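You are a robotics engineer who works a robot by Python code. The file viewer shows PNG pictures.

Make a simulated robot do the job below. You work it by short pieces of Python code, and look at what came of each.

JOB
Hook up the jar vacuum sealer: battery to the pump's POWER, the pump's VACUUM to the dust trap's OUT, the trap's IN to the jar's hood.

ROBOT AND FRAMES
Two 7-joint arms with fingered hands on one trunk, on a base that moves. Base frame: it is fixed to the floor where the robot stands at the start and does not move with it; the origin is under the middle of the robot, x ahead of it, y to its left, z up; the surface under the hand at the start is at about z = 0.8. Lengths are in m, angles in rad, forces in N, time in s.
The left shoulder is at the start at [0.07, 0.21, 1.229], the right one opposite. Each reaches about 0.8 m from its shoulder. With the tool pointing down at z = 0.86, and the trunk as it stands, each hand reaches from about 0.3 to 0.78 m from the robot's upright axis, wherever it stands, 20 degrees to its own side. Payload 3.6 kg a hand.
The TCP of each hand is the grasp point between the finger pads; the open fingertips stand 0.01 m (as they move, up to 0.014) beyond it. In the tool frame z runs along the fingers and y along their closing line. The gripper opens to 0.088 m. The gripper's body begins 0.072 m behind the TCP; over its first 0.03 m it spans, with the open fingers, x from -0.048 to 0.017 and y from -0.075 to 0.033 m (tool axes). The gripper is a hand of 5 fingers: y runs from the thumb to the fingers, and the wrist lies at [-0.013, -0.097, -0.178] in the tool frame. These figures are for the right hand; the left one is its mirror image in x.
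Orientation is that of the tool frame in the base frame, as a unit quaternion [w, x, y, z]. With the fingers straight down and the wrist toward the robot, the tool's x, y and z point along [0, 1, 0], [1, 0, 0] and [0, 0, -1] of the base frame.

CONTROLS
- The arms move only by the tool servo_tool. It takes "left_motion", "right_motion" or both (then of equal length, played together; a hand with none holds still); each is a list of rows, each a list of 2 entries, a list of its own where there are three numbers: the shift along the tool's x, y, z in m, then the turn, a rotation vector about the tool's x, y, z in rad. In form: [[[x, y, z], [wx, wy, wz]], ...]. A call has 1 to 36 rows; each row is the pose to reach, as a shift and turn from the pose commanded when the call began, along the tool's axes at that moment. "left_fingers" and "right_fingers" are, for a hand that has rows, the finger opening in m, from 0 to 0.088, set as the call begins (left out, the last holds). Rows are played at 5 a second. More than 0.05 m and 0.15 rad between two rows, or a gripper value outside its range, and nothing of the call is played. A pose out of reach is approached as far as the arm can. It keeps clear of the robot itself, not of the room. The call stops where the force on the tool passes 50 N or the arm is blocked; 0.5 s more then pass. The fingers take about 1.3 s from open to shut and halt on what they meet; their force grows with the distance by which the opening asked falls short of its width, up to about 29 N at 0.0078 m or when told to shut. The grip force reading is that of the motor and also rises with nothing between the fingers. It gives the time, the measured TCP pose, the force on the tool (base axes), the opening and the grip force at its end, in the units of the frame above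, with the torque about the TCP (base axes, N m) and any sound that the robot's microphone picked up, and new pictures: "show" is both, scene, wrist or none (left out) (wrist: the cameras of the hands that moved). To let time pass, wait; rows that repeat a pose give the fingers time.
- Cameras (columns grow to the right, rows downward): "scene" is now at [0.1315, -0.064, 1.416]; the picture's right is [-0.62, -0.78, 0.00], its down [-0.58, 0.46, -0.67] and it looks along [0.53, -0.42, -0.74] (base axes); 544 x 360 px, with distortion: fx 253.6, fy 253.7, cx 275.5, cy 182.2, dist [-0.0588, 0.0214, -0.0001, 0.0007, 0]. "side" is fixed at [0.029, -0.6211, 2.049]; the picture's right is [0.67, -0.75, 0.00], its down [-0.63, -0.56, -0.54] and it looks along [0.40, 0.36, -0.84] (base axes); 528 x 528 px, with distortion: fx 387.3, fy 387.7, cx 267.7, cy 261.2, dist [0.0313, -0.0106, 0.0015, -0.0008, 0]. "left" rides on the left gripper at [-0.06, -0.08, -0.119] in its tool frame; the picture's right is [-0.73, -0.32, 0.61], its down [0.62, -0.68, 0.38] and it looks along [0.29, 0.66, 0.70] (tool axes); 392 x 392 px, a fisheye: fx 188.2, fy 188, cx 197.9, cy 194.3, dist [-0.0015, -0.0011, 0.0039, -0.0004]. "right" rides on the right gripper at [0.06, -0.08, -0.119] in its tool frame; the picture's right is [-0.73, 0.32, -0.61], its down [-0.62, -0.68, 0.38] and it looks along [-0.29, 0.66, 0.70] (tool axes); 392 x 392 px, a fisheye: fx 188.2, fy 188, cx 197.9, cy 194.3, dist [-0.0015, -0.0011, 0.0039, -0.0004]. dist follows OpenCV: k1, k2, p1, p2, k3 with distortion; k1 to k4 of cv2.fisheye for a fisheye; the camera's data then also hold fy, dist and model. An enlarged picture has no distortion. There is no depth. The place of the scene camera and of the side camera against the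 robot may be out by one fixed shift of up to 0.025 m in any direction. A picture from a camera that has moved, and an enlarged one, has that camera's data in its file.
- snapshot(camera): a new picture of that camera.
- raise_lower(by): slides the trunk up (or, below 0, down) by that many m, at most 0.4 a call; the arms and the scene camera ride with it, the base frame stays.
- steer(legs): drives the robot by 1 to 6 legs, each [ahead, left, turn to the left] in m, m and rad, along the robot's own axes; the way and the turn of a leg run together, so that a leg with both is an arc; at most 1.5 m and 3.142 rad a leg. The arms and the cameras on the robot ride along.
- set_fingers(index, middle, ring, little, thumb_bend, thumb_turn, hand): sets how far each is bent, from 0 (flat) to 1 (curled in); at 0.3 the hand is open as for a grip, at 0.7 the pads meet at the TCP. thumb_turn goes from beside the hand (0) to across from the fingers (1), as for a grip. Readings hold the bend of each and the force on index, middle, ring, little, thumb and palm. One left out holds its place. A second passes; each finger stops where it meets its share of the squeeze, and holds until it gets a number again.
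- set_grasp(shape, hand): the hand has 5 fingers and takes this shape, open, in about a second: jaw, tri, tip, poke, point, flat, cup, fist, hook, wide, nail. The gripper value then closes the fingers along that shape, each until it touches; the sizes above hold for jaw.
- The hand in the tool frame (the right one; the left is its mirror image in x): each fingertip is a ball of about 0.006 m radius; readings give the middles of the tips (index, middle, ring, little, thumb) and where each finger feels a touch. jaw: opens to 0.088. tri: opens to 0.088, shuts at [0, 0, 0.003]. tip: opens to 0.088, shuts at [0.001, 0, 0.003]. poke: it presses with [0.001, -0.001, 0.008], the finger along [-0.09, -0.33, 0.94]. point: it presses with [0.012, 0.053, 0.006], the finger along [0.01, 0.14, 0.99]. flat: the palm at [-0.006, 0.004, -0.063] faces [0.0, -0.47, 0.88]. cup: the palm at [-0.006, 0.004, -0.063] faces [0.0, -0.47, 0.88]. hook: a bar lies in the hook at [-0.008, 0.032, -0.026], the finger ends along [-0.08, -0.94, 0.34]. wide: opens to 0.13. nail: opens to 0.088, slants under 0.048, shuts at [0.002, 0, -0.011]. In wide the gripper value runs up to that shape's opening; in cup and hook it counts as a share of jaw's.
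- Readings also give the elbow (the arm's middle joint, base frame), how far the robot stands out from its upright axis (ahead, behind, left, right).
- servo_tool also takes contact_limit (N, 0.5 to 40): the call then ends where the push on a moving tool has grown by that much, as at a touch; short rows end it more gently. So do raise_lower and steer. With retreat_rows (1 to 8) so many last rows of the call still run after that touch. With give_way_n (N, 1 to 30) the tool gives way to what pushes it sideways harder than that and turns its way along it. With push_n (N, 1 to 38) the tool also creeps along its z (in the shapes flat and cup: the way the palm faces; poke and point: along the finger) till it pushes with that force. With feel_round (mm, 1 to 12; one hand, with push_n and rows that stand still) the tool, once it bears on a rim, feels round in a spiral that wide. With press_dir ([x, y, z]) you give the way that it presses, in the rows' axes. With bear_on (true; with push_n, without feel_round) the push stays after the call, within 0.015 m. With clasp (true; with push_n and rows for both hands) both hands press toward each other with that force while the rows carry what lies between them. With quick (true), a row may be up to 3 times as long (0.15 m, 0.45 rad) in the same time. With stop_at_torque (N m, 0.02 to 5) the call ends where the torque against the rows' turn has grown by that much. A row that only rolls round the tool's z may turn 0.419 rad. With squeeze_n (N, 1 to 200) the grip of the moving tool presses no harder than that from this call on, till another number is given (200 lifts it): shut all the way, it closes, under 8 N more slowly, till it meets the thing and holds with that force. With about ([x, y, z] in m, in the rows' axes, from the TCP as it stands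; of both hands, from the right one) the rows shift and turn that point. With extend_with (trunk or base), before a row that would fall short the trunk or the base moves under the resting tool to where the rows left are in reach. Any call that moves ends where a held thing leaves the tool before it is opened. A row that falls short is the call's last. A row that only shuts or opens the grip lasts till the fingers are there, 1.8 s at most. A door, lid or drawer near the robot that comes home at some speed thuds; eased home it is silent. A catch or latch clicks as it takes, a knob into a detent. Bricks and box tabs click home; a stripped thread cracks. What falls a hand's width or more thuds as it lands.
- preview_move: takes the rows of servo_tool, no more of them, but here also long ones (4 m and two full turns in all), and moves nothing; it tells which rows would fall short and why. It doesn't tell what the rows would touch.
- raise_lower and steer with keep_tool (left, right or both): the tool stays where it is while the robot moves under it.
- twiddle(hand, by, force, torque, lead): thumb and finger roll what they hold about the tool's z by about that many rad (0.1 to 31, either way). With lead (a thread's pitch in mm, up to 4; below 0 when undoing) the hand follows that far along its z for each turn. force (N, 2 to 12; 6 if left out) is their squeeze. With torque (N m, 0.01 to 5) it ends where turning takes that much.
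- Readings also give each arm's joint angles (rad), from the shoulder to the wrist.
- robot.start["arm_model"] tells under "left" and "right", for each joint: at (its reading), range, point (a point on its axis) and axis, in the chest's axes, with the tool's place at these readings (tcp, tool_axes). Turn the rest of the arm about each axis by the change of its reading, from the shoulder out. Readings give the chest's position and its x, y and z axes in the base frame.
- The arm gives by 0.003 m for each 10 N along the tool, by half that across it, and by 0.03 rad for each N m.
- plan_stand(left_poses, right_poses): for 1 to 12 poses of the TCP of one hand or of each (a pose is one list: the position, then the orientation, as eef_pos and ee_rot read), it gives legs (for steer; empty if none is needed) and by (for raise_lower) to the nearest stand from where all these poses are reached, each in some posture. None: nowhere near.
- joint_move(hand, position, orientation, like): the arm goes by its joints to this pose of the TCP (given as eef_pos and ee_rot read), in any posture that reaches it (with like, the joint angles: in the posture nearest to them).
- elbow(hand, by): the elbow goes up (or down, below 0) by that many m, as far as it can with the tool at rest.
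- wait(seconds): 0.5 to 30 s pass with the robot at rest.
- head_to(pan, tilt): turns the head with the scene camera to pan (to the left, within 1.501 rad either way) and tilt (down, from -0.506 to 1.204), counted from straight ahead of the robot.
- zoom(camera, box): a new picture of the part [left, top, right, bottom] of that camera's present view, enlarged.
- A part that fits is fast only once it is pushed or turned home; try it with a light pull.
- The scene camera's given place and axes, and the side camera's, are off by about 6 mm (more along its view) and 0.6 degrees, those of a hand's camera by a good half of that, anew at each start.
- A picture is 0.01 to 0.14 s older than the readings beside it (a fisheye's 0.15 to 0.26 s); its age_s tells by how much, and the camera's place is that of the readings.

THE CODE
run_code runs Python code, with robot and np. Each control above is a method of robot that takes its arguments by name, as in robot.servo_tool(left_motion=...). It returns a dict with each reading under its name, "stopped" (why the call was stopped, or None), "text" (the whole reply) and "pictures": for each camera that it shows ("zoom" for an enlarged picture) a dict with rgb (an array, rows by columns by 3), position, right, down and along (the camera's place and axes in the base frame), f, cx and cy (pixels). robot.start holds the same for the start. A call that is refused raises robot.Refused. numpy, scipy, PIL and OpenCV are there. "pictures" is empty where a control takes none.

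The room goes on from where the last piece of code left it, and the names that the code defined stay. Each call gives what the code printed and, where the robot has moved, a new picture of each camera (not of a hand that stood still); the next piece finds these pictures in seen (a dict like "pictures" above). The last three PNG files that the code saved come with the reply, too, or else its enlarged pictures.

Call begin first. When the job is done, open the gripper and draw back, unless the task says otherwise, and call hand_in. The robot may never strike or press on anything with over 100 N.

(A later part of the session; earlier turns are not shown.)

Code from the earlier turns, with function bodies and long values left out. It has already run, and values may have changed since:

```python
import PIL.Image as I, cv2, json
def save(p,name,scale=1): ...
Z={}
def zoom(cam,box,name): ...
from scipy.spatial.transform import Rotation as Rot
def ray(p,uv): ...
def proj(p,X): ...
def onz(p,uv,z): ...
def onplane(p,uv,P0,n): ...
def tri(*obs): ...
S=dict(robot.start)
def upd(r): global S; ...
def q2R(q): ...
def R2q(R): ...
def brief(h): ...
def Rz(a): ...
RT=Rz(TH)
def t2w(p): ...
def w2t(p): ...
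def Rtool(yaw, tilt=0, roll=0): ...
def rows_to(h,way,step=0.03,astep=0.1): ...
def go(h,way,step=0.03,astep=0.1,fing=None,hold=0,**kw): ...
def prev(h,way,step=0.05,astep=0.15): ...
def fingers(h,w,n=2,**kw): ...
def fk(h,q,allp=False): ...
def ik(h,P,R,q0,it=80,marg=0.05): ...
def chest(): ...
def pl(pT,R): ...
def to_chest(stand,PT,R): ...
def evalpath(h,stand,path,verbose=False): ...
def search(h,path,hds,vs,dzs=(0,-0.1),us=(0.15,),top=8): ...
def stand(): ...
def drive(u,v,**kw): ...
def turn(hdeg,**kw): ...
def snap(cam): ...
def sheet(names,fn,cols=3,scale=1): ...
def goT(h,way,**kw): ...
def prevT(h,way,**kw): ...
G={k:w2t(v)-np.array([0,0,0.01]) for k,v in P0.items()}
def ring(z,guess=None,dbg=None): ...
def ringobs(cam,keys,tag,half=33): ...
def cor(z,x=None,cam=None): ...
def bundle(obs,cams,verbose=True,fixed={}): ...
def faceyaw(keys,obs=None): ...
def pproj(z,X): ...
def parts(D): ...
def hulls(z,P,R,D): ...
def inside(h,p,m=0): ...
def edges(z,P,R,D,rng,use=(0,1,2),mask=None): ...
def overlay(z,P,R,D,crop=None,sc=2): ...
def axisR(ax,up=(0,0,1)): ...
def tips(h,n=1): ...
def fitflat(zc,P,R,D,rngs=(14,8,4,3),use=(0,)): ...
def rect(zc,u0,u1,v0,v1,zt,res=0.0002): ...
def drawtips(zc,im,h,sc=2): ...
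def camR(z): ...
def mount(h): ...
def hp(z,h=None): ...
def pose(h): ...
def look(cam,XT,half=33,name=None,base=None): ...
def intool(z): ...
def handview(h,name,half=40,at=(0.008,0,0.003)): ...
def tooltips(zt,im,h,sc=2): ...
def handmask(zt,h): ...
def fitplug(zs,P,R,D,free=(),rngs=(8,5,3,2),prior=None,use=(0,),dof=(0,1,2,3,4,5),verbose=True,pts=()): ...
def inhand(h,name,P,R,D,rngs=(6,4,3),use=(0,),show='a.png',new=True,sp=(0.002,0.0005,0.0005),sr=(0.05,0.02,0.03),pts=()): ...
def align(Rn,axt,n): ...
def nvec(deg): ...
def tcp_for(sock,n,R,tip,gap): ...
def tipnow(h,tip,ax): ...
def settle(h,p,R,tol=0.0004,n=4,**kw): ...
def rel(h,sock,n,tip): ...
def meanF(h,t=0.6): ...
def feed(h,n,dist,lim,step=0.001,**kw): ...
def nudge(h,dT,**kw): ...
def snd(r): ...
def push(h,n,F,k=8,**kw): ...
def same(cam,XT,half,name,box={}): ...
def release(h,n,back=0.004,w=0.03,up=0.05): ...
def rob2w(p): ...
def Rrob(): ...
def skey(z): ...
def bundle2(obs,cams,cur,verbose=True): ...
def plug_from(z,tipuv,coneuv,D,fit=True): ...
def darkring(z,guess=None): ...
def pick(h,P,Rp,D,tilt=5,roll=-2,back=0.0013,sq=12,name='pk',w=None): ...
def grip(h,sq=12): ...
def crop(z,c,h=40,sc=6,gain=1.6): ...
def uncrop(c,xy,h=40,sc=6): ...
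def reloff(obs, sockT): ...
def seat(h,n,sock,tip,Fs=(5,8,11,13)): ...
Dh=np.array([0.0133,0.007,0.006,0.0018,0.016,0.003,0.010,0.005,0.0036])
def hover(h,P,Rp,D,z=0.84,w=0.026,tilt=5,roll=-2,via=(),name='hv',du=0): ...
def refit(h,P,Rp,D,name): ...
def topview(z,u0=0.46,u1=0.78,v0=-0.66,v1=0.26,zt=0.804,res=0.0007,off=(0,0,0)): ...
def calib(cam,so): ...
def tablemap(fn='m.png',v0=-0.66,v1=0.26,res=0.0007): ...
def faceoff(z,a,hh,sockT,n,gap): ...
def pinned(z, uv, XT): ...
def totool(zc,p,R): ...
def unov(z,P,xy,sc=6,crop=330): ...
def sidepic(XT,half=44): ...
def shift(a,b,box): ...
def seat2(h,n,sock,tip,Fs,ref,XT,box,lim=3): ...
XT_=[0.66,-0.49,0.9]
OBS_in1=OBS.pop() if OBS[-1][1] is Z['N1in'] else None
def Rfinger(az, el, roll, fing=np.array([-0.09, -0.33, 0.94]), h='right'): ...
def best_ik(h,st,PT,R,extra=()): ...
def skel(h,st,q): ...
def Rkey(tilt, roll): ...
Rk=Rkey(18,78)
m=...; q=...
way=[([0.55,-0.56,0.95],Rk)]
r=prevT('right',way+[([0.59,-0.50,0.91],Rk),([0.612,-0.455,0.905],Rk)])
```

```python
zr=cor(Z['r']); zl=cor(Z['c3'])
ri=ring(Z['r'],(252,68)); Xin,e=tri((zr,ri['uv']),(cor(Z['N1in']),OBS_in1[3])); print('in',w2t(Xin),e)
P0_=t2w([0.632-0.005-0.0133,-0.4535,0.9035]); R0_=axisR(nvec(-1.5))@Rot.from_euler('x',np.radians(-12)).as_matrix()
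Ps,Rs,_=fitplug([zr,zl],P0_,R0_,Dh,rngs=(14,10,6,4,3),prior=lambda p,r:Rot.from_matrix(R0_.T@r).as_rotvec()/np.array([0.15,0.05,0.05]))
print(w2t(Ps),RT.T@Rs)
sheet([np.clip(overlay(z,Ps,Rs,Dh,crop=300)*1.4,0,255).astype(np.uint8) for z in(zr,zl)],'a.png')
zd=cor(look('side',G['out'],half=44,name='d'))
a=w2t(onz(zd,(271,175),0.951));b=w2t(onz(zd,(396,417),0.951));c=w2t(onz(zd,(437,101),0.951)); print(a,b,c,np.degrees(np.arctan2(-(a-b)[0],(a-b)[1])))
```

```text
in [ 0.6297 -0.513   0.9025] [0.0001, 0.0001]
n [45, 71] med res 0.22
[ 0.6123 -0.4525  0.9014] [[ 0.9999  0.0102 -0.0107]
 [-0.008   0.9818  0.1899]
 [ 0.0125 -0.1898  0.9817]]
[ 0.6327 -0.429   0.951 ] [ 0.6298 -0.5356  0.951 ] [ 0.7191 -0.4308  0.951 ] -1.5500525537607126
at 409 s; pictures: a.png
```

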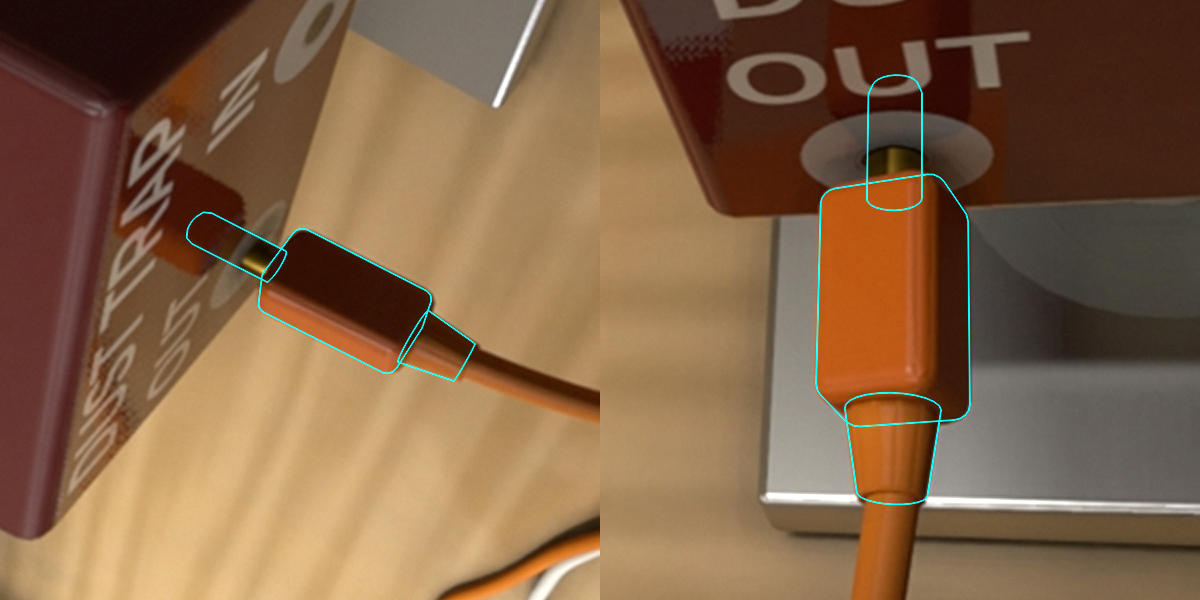

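```python
upd(robot.set_grasp(shape='poke',hand='left'))
RL=Rtool(-60,0,-10)
way=[([0.55,-0.2,1.11],Rtool(-25,0,0)),([0.64,-0.45,1.06],RL),([0.652,-0.465,0.99],RL)]
r=prevT('left',way+[([0.652,-0.465,0.957],RL)])
assert 'every row' in r['text']
goT('left',way,step=0.025); print(S['left_joint angles'],S['left_fingertips'])
def keypose(P,Rp,tilt=12):
    ax=Rp[:,0]; Rg=np.c_[ax,-Rp[:,2],np.cross(ax,-Rp[:,2])]@Rot.from_euler('y',np.radians(tilt)).as_matrix()
    return P-Rg@np.array([0.002,-0.001,0.002]),Rg
pk,Rk=keypose(Ps,Rs); print(w2t(pk),RT.T@Rk)
way=[(pk-Rk[:,2]*0.05-Rs[:,0]*0.012,Rk),(pk-Rk[:,2]*0.022,Rk)]
prev('right',way+[(pk,Rk)]); go('right',way,step=0.01,fing=0.032,contact_limit=3); brief('right'); upd(robot.wait(seconds=0.6))
zc=cor(look('right',w2t(Ps),half=45,name='r2')); I.fromarray(drawtips(zc,overlay(zc,Ps,Rs,Dh),'right')).save('a.png')
look('scene',G['out'],half=40,name='s'); look('side',G['out'],half=50,name='d'); sheet(['s','d'],'b.png')
```

```text
every row is in reach
left fingertips at the last pose, as now bent (base frame): [[0.394, -0.698, 0.954], [0.403, -0.687, 0.991], [0.415, -0.681, 0.999], [0.427, -0.678, 1.003], [0.384, -0.693, 0.987]]
left T [ 0.6542 -0.4647  0.991 ] F [-1.0, -0.5, -0.1] M [0.02, 0.02, 0.01] w 0.0003 g 0.1 stop None
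[1.354, 0.293, -1.51, 1.419, 1.274, -0.719, 0.119] [[-0.0015, 0.0012, 0.0035], [0.0079, -0.0044, -0.0391], [0.0214, -0.0065, -0.0474], [0.0312, -0.0076, -0.0518], [-0.0051, -0.0029, -0.0338]]
[ 0.6099 -0.4542  0.9007] [[ 0.9759  0.0107  0.2179]
 [-0.2119 -0.1899  0.9587]
 [ 0.0517 -0.9817 -0.1831]]
every row is in reach
right fingertips at the last pose, as now bent (base frame): [[0.368, -0.674, 0.878], [0.357, -0.666, 0.877], [0.317, -0.692, 0.913], [0.306, -0.69, 0.914], [0.364, -0.664, 0.92]]
right T [ 0.6065 -0.4733  0.903 ] F [0.1, 0.1, 0.2] M [0.03, -0.01, 0.01] w 0.0324 g 0.1 stop None
at 424 s; pictures: scene, right, left, side, a.png, b.png
```

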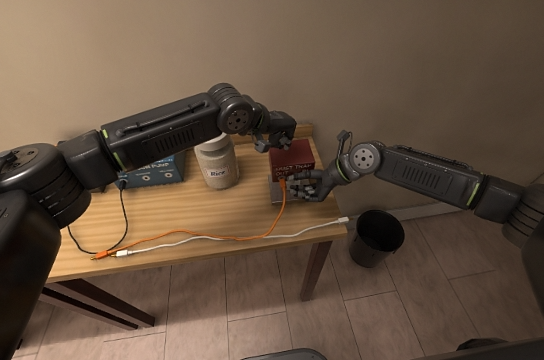

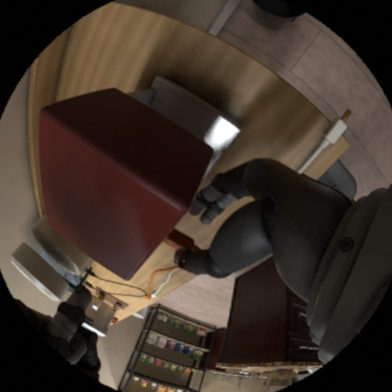

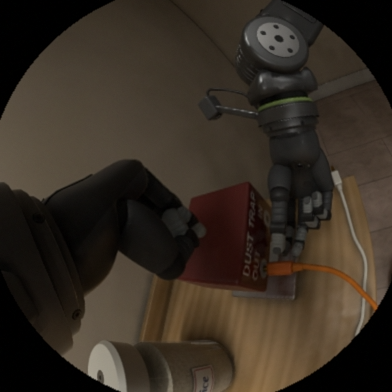

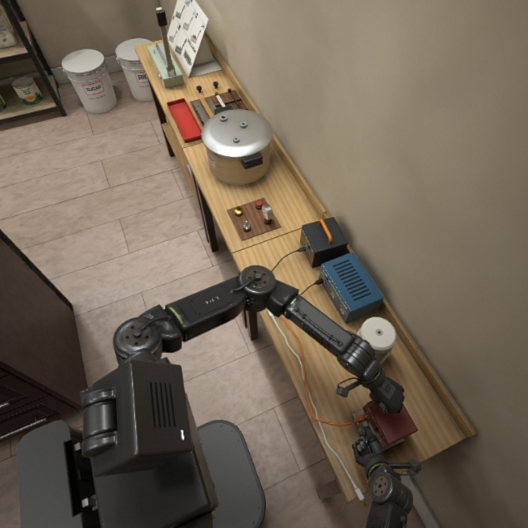

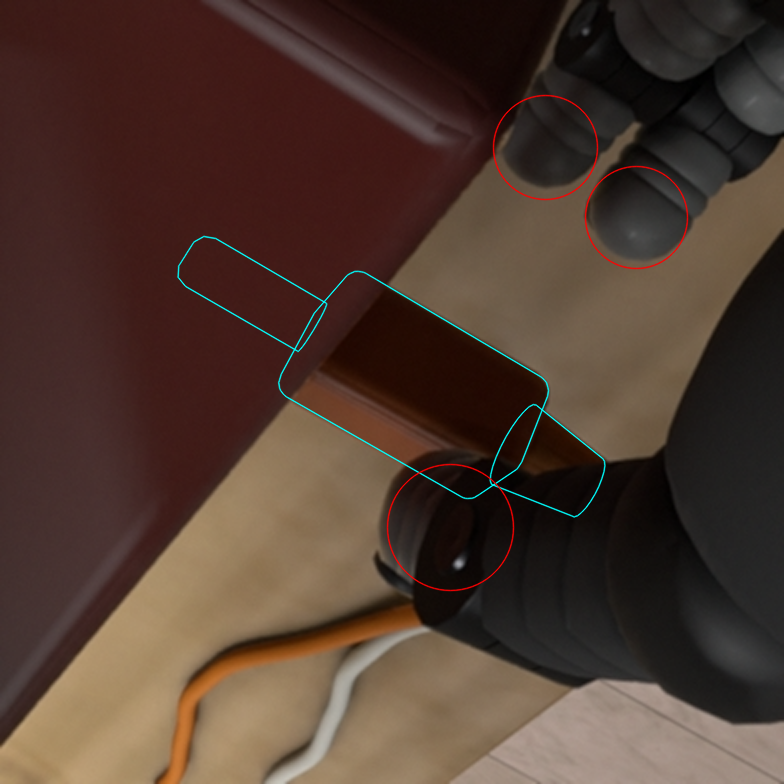

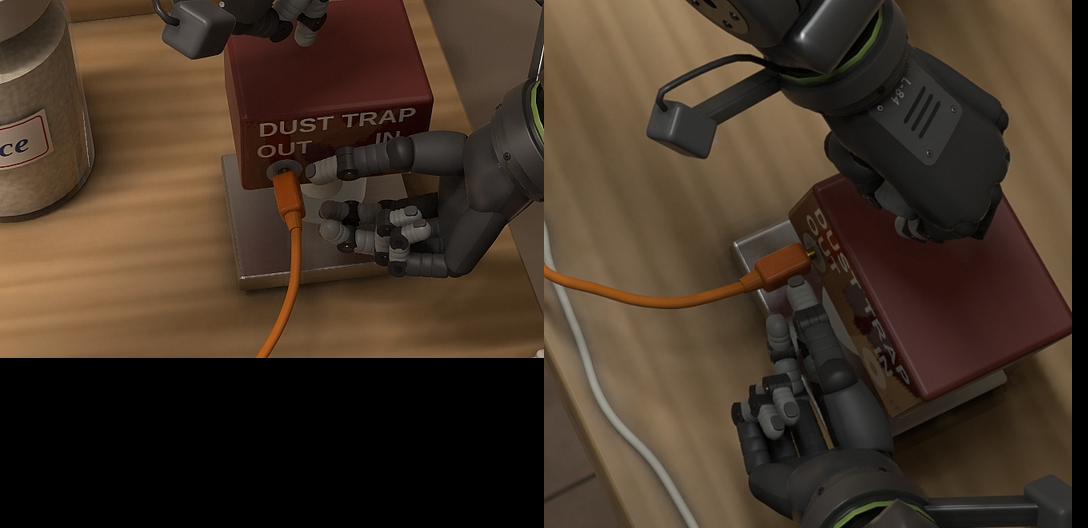

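```python
DOWN=np.array([0,0,-1.])
goT('left',[([0.652,-0.465,0.968],RL)],step=0.008,contact_limit=3)
r=feed('left',DOWN,0.02,2.5); brief('left')
r=push('left',DOWN,18,k=12,bear_on=True); brief('left'); print(meanF('left'),S['left_finger forces'])
go('right',[(pk,Rk)],step=0.004,contact_limit=3); print(settle('right',pk,Rk,tol=0.0008,n=2,contact_limit=3))
look('scene',G['out'],half=30,name='s0')
grip('right',14); print(meanF('right'),w2t(S['left_mean force']))
look('scene',G['out'],half=30,name='s'); look('side',G['out'],half=44,name='d'); look('left',w2t(Ps),half=33,name='l'); sheet(['s0','s','d','l'],'b.png',cols=2)
```

```text
left T [ 0.6524 -0.4647  0.9681] F [0.0, -0.6, -0.4] M [0.02, 0.0, -0.02] w 0.0003 g 0.1 stop None
left T [ 0.6521 -0.4649  0.96  ] F [-0.9, 0.2, 0.4] M [-0.02, -0.03, 0.03] w 0.0003 g 0.1 stop stopped in row 10 (left hand): the force on the tool changed by as much as was asked; the commanded pose now lies on the row's line, as far along as the tool got
left T [ 0.6523 -0.4648  0.9597] F [1.5, 0.5, 18.3] M [-0.06, 0.04, -0.02] w 0.0003 g 0.0 stop None
[ 0.8  0.9 18. ] [18.2, 0.0, 0.0, 0.0, 0.1, 0.0]
[0.0001 0.0005 0.0006]
right T [ 0.6099 -0.4537  0.9015] F [0.0, -1.7, -0.6] M [-0.03, 0.01, -0.02] w 0.0085 g 13.7 stop None
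[7.8, 5.6, 0.0, 0.0, 12.9, 0.0] [[0.0071, 0.0087, 0.0027], [-0.008, 0.009, 0.003], [-0.0208, -0.0039, -0.0553], [-0.0303, -0.0054, -0.0591], [-0.0002, -0.0123, 0.002]]
[ 1.4 -1.1  0.1] [-1.6485  4.671  17.75  ]
at 440 s; pictures: scene, right, left, side, b.png
```

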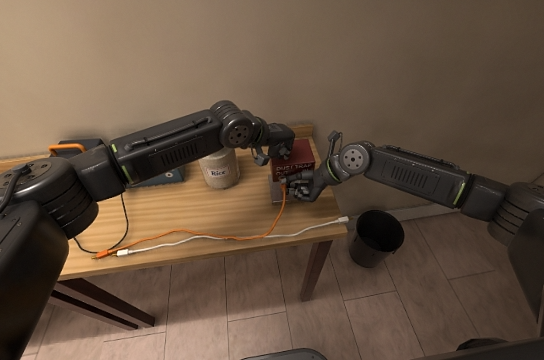

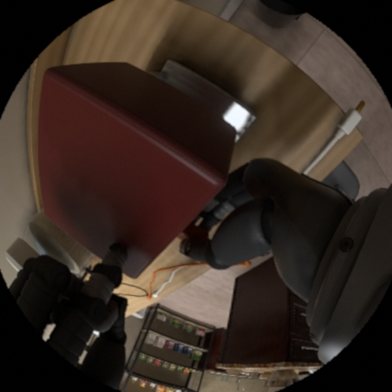

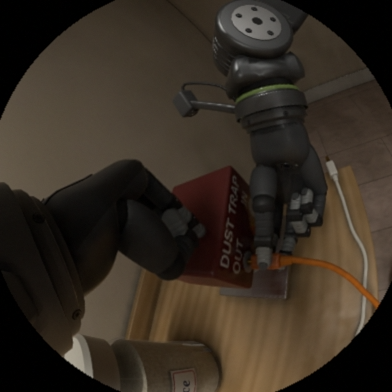

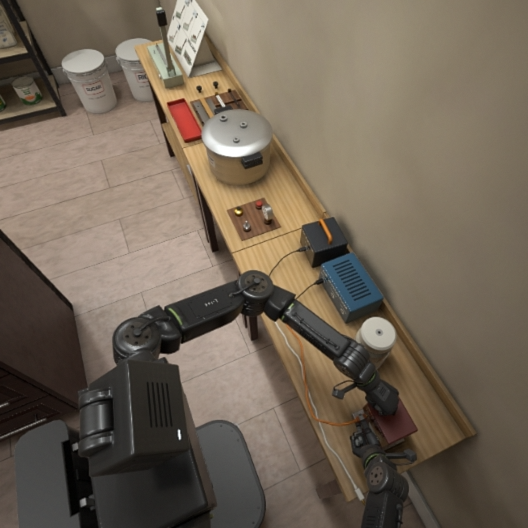

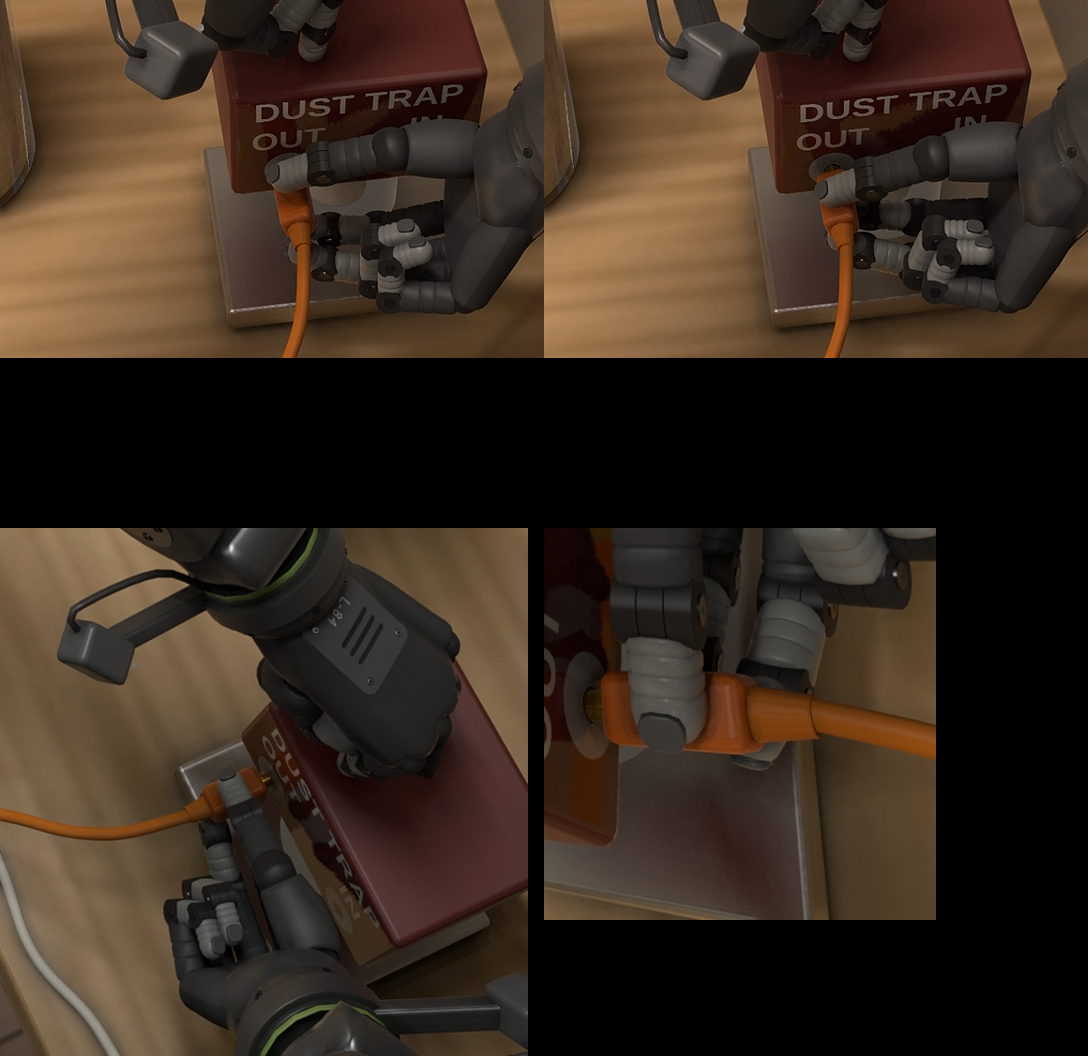

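```python
p,R=pose('right'); tipK=R.T@(Ps+Rs[:,0]*(Dh[0]+Dh[4])-p); nT=nvec(-1.5); sockO=np.array([0.6312,-0.4528,0.902])
ref3=sidepic(XT_); BOX2=(380,200,500,340)
ok=seat2('right',nT,sockO,tipK,(7,10,12,14,16),ref3,XT_,BOX2); print(ok,w2t(S['left_mean force']))
look('scene',G['out'],half=30,name='s'); look('left',w2t(Ps),half=33,name='l'); sheet(['s','l'],'b.png',cols=2)
```

```text
7 None [10.3  0.6 -2.6] [] [-8.1 -1.6 -0.2] [9.2, 5.4, 0.0, 0.1, 14.4, 0.0] [0.04, 0.04, 0.0] shift [0. 0.]
10 None [10.3  0.7 -2.8] [] [-9.9 -1.7 -0.3] [9.9, 5.3, 0.0, 0.0, 15.0, 0.0] [0.02, 0.02, 0.03] shift [0.1 0. ]
12 None [13.4  0.2 -3.1] [] [-11.9  -1.4   0.3] [9.6, 5.3, 0.0, 0.1, 14.5, 0.0] [0.0, 0.05, 0.03] shift [0.1 0.1]
14 None [14.2  0.9 -0.5] [] [-12.6  -1.8   0.7] [9.6, 5.1, 0.1, 0.0, 14.8, 0.1] [0.04, 0.0, 0.01] shift [0.2 0.2]
16 None [17.7  0.7 -1.6] ['heard: snap'] [-14.7  -2.2   0.6] [9.8, 5.2, 0.0, 0.1, 14.9, 0.0] [-0.02, 0.01, 0.06] shift [0.2 0.2]
True [-0.8827  5.8445 17.22  ]
at 455 s; pictures: scene, right, side, b.png
```

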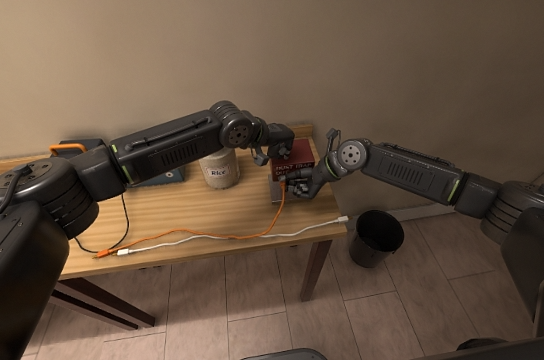

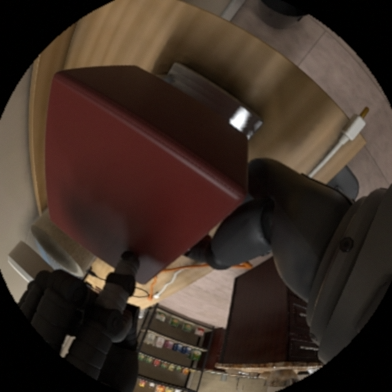

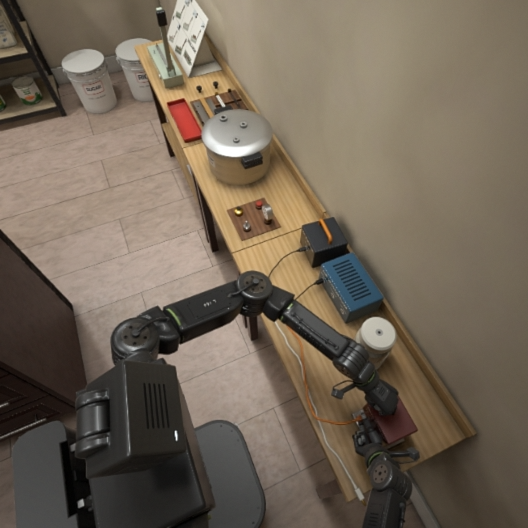

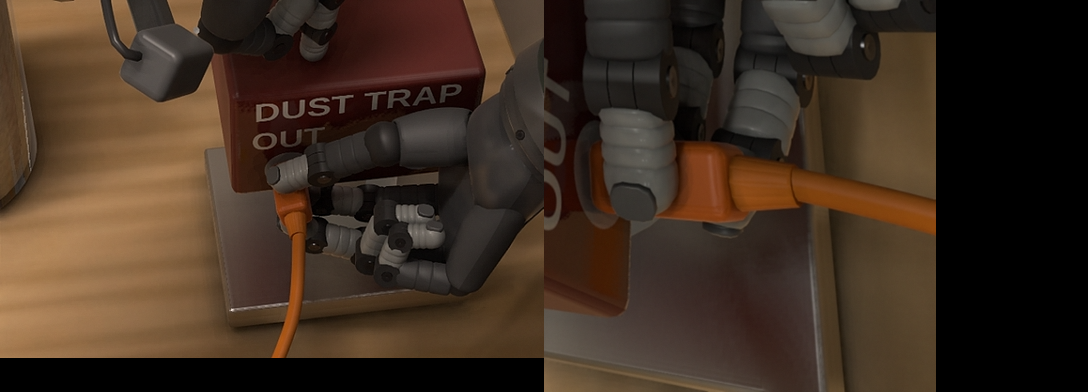

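```python
def unload(h,n,tol=2.0):
    for i in range(5):
        F=meanF(h); f=F@w2t(n)
        if abs(f)<tol: break
        nudge(h,w2t(n)*float(np.clip(f*0.0005,-0.005,0.005)))
    print('unloaded',F)
unload('right',nT); fingers('right',0.032,n=6); print(meanF('right'))
p,R=pose('right'); go('right',[(p-R[:,2]*0.03-nT*0.003,R),(p-R[:,2]*0.08-nT*0.03,R)],step=0.008,contact_limit=4); brief('right')
p,R=pose('left'); go('left',[(p+[0,0,0.05],R)],step=0.005); brief('left')
upd(robot.wait(seconds=0.5)); look('right',G['out'],half=40,name='r'); look('scene',G['out'],half=30,name='s'); sheet(['s','r'],'a.png')
way=[([0.50,-0.62,1.02],Rk)]; goT('right',way,step=0.02)
way=[([0.60,-0.42,1.09],RL),([0.55,-0.15,1.09],Rtool(-15,0,0)),([0.55,0.12,1.0],Rtool(10,0,0))]; prevT('left',way); goT('left',way,step=0.025); print(S['left_joint angles'])
tablemap()
```

```text
unloaded [-0.9 -1.4 -0. ]
[ 0.1 -0.1 -0.1]
right T [ 0.5691 -0.5304  0.9147] F [0.4, 0.5, 0.3] M [0.02, 0.02, 0.0] w 0.0305 g 0.0 stop None
left T [ 0.652  -0.4658  1.0001] F [0.6, 0.9, 0.4] M [0.04, 0.04, -0.01] w 0.0003 g 0.1 stop None
right T [ 0.4961 -0.617   1.0201] F [0.2, 0.0, 0.7] M [0.01, -0.03, 0.0] w 0.0305 g 0.1 stop None
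every row is in reach
left fingertips at the last pose, as now bent (base frame): [[0.547, -0.124, 0.999], [0.546, -0.114, 1.04], [0.547, -0.101, 1.048], [0.549, -0.091, 1.053], [0.543, -0.127, 1.035]]
left T [0.5479 0.1211 1.001 ] F [0.4, 0.1, -0.1] M [0.02, 0.01, 0.0] w 0.0003 g 0.1 stop None
[1.293, 1.627, -1.457, 1.833, 1.232, -0.824, 0.525]
at 479 s; pictures: scene, right, left, side, a.png, m.png
```

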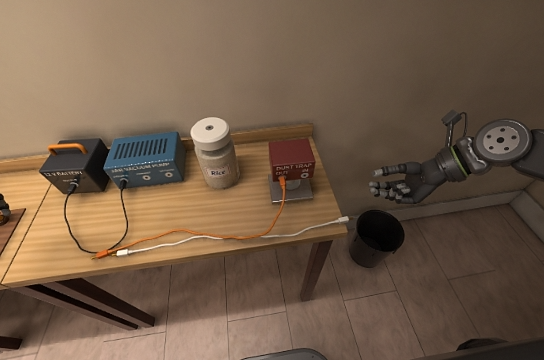

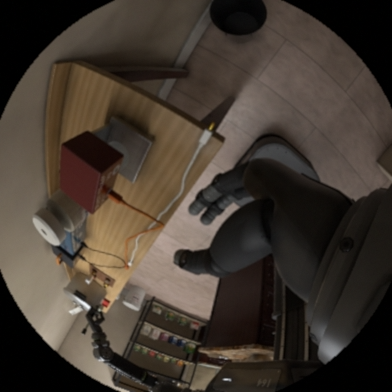

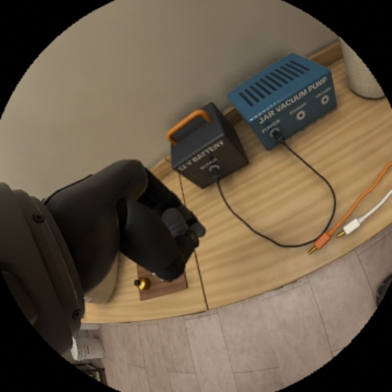

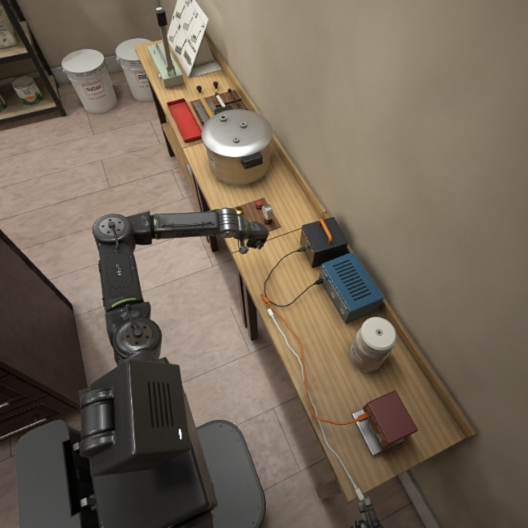

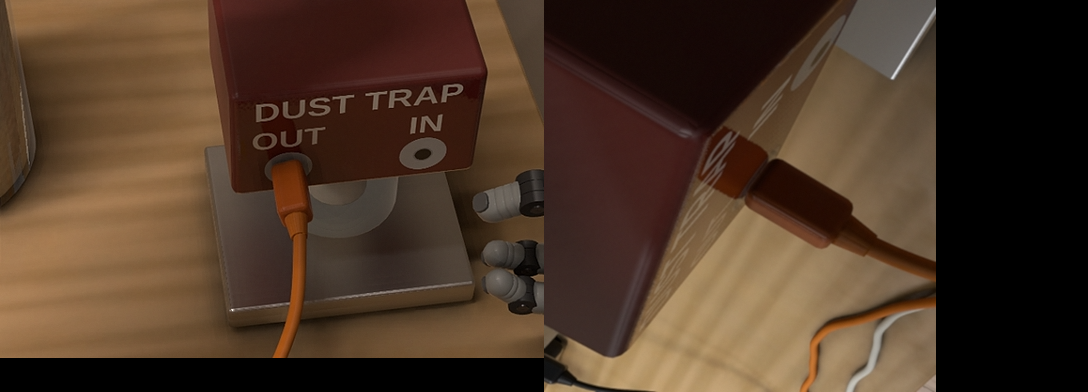

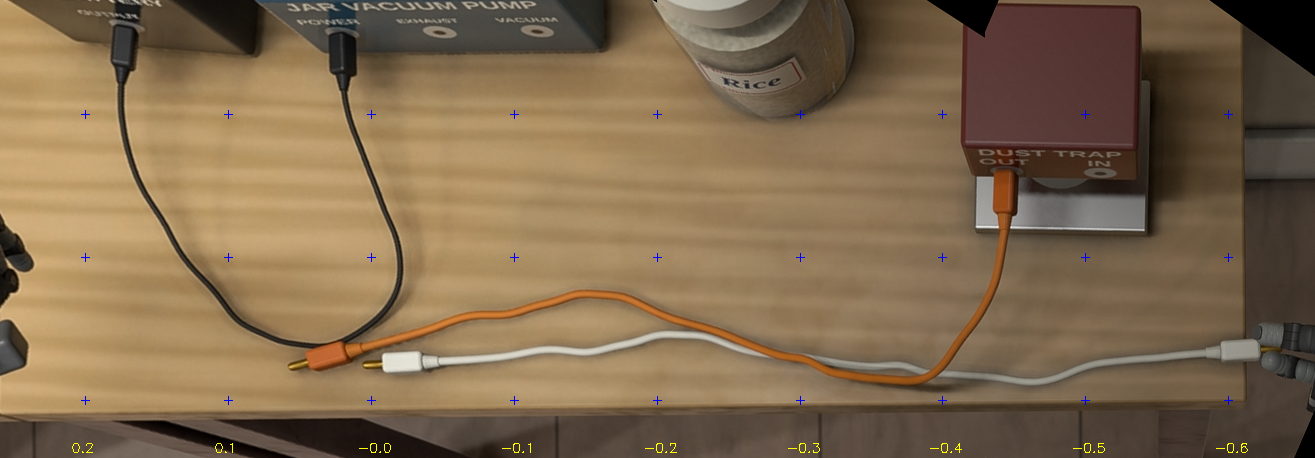

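```python
Rp_=Rtool(5,0,-5)
way=[([0.585,0.055,0.87],Rp_),([0.585,0.055,0.825],Rp_)]
prevT('left',way+[([0.585,0.055,0.811],Rp_),([0.583,0.165,0.811],Rp_)])
goT('left',way[:1],step=0.02); goT('left',way[1:],step=0.01,contact_limit=3)
r=feed('left',DOWN,0.02,1.8); brief('left'); nudge('left',[0,0,0.001])
p,R=pose('left'); go('left',[(p+t2w([0,0.11,0]),R)],step=0.005,contact_limit=3); brief('left')
tablemap('m0.png')
p,R=pose('left'); go('left',[(p+t2w([0.004,-0.01,0.01]),R),(p+t2w([0.004,-0.02,0.07]),R)],step=0.008,contact_limit=3); 
goT('left',[([0.50,0.15,1.02],Rp_)],step=0.02); upd(robot.wait(seconds=1.0))
tablemap()
```

```text
every row is in reach
left fingertips at the last pose, as now bent (base frame): [[0.598, -0.099, 0.809], [0.594, -0.087, 0.849], [0.596, -0.074, 0.857], [0.598, -0.064, 0.862], [0.591, -0.1, 0.845]]
left T [0.5861 0.0535 0.8703] F [-0.5, 0.4, 0.8] M [-0.02, -0.02, 0.02] w 0.0003 g 0.1 stop None
left T [0.5845 0.055  0.8246] F [-0.1, 0.3, 0.1] M [-0.01, -0.01, -0.01] w 0.0003 g 0.0 stop None
left T [0.585  0.0561 0.8091] F [0.1, 1.8, 1.7] M [-0.01, 0.04, -0.03] w 0.0003 g 0.0 stop stopped in row 19 (left hand): the force on the tool changed by as much as was asked; the commanded pose now lies on the row's line, as far along as the tool got
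left T [0.5858 0.1647 0.8099] F [0.6, 0.1, 0.6] M [-0.01, -0.03, -0.02] w 0.0003 g 0.0 stop None
left T [0.4993 0.1495 1.0192] F [0.1, 0.0, -0.5] M [-0.03, 0.0, -0.02] w 0.0003 g 0.1 stop None
at 500 s; pictures: scene, left, side, m0.png, m.png
```

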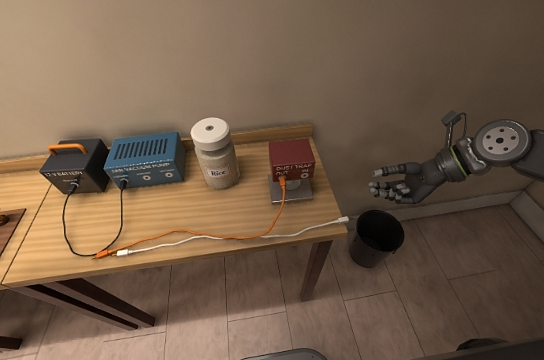

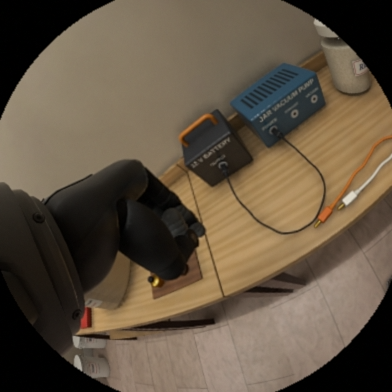

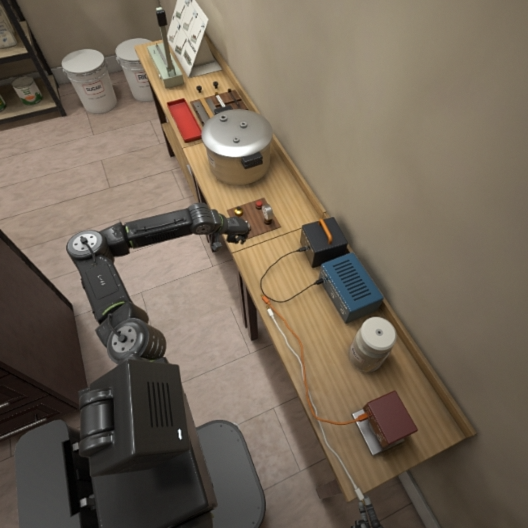

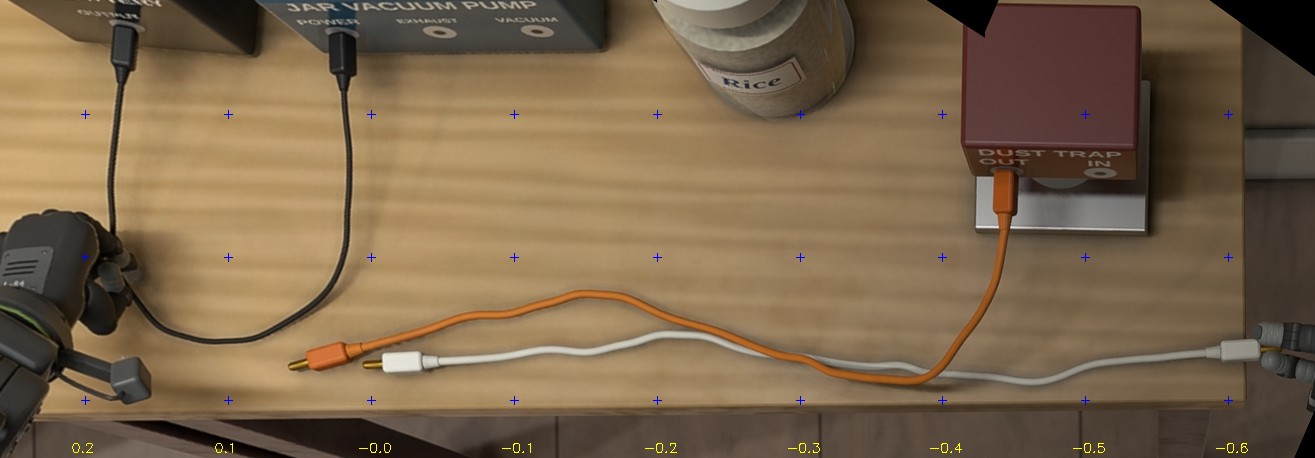

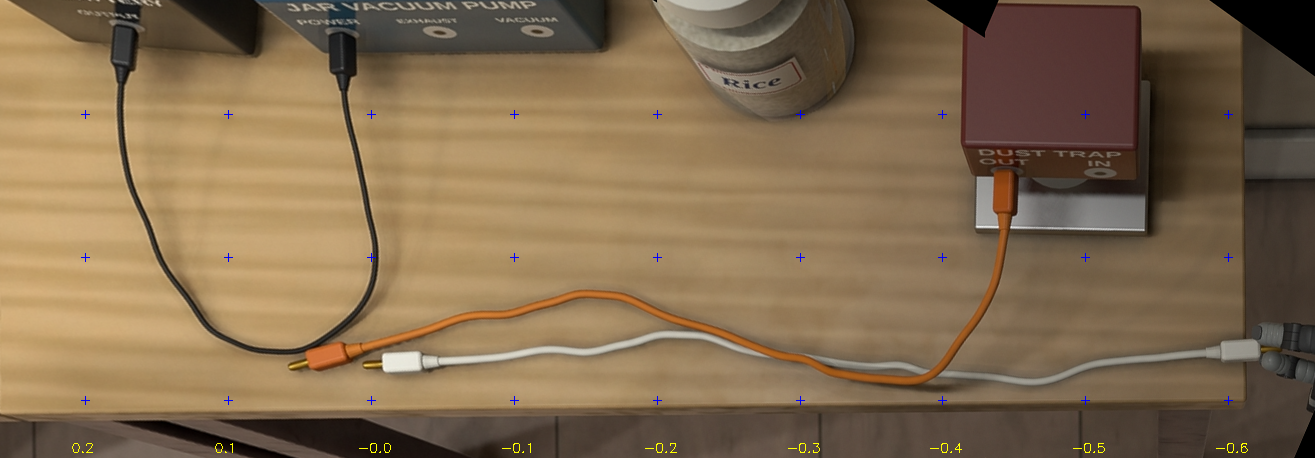

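```python
EX=[[0.8,0.7,-1.1,1.5,1.4,-0.9,2.4],[1.5,0.3,-1.9,1.3,1.5,-0.6,0.3],[1.3,1.6,-1.45,1.8,1.2,-0.8,0.5]]
res=[]
for st in [(u,v,hd,0) for u in(0.08,0.15) for v in(0.0,0.1,0.2,0.3) for hd in(0,15,30)]:
    a=best_ik('right',st,[0.531,0.03,0.811],Rtool(15,3,-2),EX)[0]
    b=best_ik('left',st,[0.59,0.17,0.811],Rtool(-35,0,-5),EX)[0]
    c=[round(best_ik('right',st,[0.728,-0.131,0.848],Rkey(8,ro),EX)[0],2) for ro in(20,40)]
    d=best_ik('left',st,[0.765,-0.02,0.91],Rtool(-40,0,-15),EX)[0]
    print(st,'pick',round(a,2),'hold',round(b,2),'ins',c,'press',round(d,2))
```

```text
(0.08, 0.0, 0, 0) pick 0.27 hold 0.79 ins [0.11, 0.31] press 0.63
(0.08, 0.0, 15, 0) pick 0.18 hold 0.87 ins [0.11, 0.34] press -1
(0.08, 0.0, 30, 0) pick 0.13 hold 0.56 ins [0.09, 0.42] press -1
(0.08, 0.1, 0, 0) pick 0.4 hold 0.78 ins [0.15, 0.33] press 0.29
(0.08, 0.1, 15, 0) pick 0.35 hold 0.73 ins [0.14, 0.39] press -1
(0.08, 0.1, 30, 0) pick 0.26 hold 0.36 ins [0.2, 0.51] press -1
(0.08, 0.2, 0, 0) pick 0.53 hold 0.66 ins [0.23, 0.31] press -1
(0.08, 0.2, 15, 0) pick 0.38 hold 0.46 ins [0.24, 0.42] press -1
(0.08, 0.2, 30, 0) pick 0.29 hold 0.11 ins [0.35, 0.55] press -1
(0.08, 0.3, 0, 0) pick 0.59 hold 0.49 ins [0.28, -1] press -1
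(0.08, 0.3, 15, 0) pick 0.47 hold 0.14 ins [0.36, 0.34] press -1
(0.08, 0.3, 30, 0) pick 0.44 hold -1 ins [0.5, 0.5] press -1
(0.15, 0.0, 0, 0) pick 0.1 hold 0.54 ins [0.13, 0.3] press 0.82
(0.15, 0.0, 15, 0) pick 0.1 hold 0.74 ins [0.11, 0.32] press 0.4
(0.15, 0.0, 30, 0) pick 0.13 hold 0.77 ins [0.09, 0.34] press -1
(0.15, 0.1, 0, 0) pick 0.24 hold 0.56 ins [0.13, 0.35] press 0.53
(0.15, 0.1, 15, 0) pick 0.23 hold 0.71 ins [0.09, 0.41] press 0.07
(0.15, 0.1, 30, 0) pick 0.12 hold 0.55 ins [0.19, 0.59] press -1
(0.15, 0.2, 0, 0) pick 0.32 hold 0.49 ins [0.18, 0.39] press 0.15
(0.15, 0.2, 15, 0) pick 0.21 hold 0.56 ins [0.21, 0.48] press -1
(0.15, 0.2, 30, 0) pick 0.15 hold 0.29 ins [0.42, 0.81] press -1
(0.15, 0.3, 0, 0) pick 0.39 hold 0.43 ins [0.28, 0.37] press -1
(0.15, 0.3, 15, 0) pick 0.31 hold 0.26 ins [0.36, 0.49] press -1
(0.15, 0.3, 30, 0) pick 0.31 hold -1 ins [0.66, 0.67] press -1
at 500 s; pictures: none, as the robot has not moved
```

```python
way=[([0.50,-0.05,1.10],Rtool(-10,0,0)),([0.48,-0.24,1.10],Rtool(-30,0,-5))]
r=prevT('left',way); assert 'every row' in r['text']
goT('left',way,step=0.03); print(S['left_joint angles'])
drive(0.12,0.12); upd(robot.head_to(pan=-0.2,tilt=0.9)); brief('left'); brief('right'); print(S['right_joint angles'])
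Rg=Rtool(15,3,-2)
way=[([0.54,-0.10,1.0],Rtool(-40,5,20)),([0.53,-0.04,0.93],Rg)]
prevT('right',way+[([0.531,0.03,0.811],Rg)])
prevT('left',[([0.59,0.17,0.95],Rtool(-35,0,-5)),([0.59,0.09,0.811],Rtool(-35,0,-5)),([0.595,0.175,0.811],Rtool(-35,0,-5))])
```

```text
every row is in reach
left fingertips at the last pose, as now bent (base frame): [[0.334, -0.423, 1.097], [0.337, -0.411, 1.138], [0.346, -0.401, 1.146], [0.353, -0.394, 1.151], [0.327, -0.419, 1.133]]
left T [ 0.48   -0.2416  1.098 ] F [-0.6, 0.2, 0.7] M [0.01, 0.03, 0.02] w 0.0003 g 0.1 stop None
[1.834, 1.126, -1.669, 2.51, 1.147, -1.115, 1.002]
stand (np.float64(0.1223), np.float64(0.1277), np.float64(-0.15), -0.003) None
left T [0.5192 0.2574 1.0984] F [0.1, -0.6, -0.7] M [0.01, 0.04, -0.04] w 0.0003 g 0.1 stop None
right T [ 0.5345 -0.1198  1.0198] F [0.0, 0.0, -0.1] M [0.0, -0.02, -0.01] w 0.0305 g 0.0 stop None
[0.77, 1.548, -1.03, 2.072, 2.082, -0.876, 1.993]
every row is in reach
right fingertips at the last pose, as now bent (base frame): [[0.517, -0.195, 0.807], [0.515, -0.21, 0.807], [0.483, -0.22, 0.856], [0.48, -0.229, 0.86], [0.472, -0.194, 0.806]]
every row is in reach
left fingertips at the last pose, as now bent (base frame): [[0.613, -0.095, 0.809], [0.617, -0.083, 0.85], [0.627, -0.074, 0.857], [0.635, -0.068, 0.862], [0.606, -0.091, 0.845]]
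at 508 s; pictures: scene, right, left, side
```

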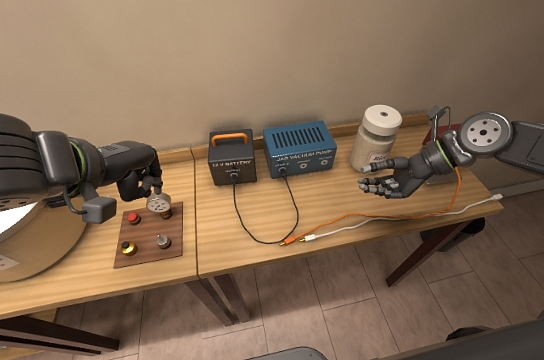

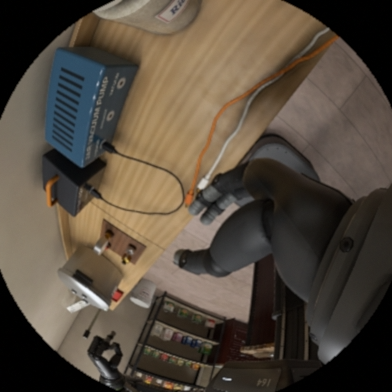

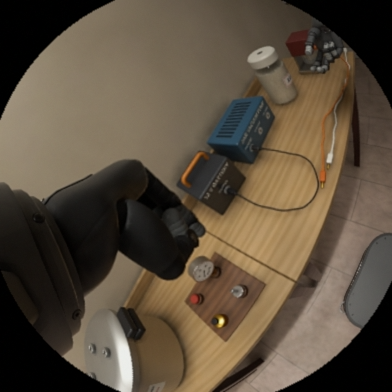

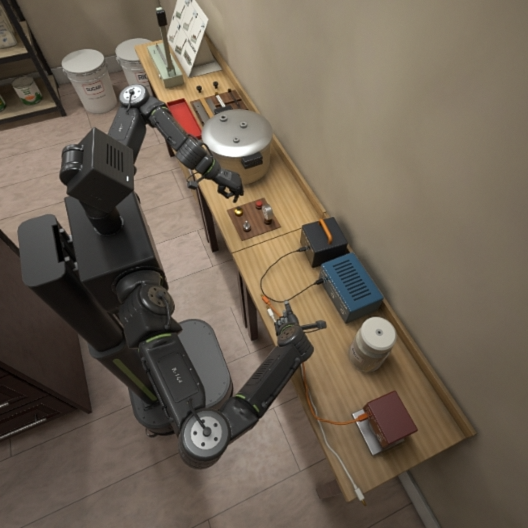

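```python
goT('right',[([0.55,-0.12,0.96],Rtool(-45,15,20))],step=0.02,fing=0.026); upd(robot.wait(seconds=0.6)); ringobs('right',['vac','exh'],'R1')
goT('right',[([0.57,-0.16,0.91],Rtool(-20,15,10))],step=0.02); upd(robot.wait(seconds=0.6)); ringobs('right',['vac','exh'],'R2')
goT('right',[([0.53,-0.06,0.90],Rg)],step=0.02); print(S['right_joint angles'])
Rp_=Rtool(-35,0,-5)
goT('left',[([0.56,0.18,0.98],Rp_),([0.595,0.085,0.86],Rp_)],step=0.02); goT('left',[([0.595,0.085,0.825],Rp_)],step=0.01,contact_limit=3)
r=feed('left',DOWN,0.02,1.8); brief('left'); nudge('left',[0,0,0.001])
p,R=pose('left'); go('left',[(p+t2w([0.005,0.095,0]),R)],step=0.005,contact_limit=3); brief('left')
tablemap(); z=look('right',[0.531,0.03,0.806],half=40,name='r3'); save(z,'a.png',2)
```

```text
right T [ 0.5502 -0.1207  0.9594] F [0.6, 0.3, -1.2] M [-0.03, 0.0, -0.01] w 0.0259 g 0.0 stop None
R1 vac [215.4 228. ] 0.0028 | R1 exh [226.2 231.8] 0.0026 | 
right T [ 0.5717 -0.1601  0.9109] F [0.2, 1.2, 0.5] M [-0.01, -0.03, -0.01] w 0.0259 g 0.0 stop None
R2 vac [207.2 220. ] 0.0014 | R2 exh [221.8 228.3] 0.001 | 
right T [ 0.5285 -0.0594  0.8986] F [-0.3, -0.2, 0.1] M [0.0, -0.02, 0.01] w 0.0259 g 0.0 stop None
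[0.801, 1.19, -1.342, 2.332, 0.44, -0.998, 1.133]
left T [0.5957 0.0841 0.8611] F [0.0, 0.7, -1.0] M [0.01, -0.03, 0.01] w 0.0003 g 0.1 stop None
left T [0.595  0.0859 0.8254] F [0.1, -0.1, -0.1] M [0.01, 0.0, 0.01] w 0.0003 g 0.2 stop None
left T [0.5948 0.0855 0.8095] F [-0.1, 0.0, 0.2] M [-0.02, 0.0, -0.05] w 0.0003 g 0.2 stop stopped in row 18 (left hand): the force on the tool changed by as much as was asked; the commanded pose now lies on the row's line, as far along as the tool got
left T [0.5997 0.181  0.8095] F [-0.5, -0.6, 0.3] M [-0.02, -0.03, 0.0] w 0.0003 g 0.0 stop None
at 532 s; pictures: scene, right, left, side, m.png, a.png
```

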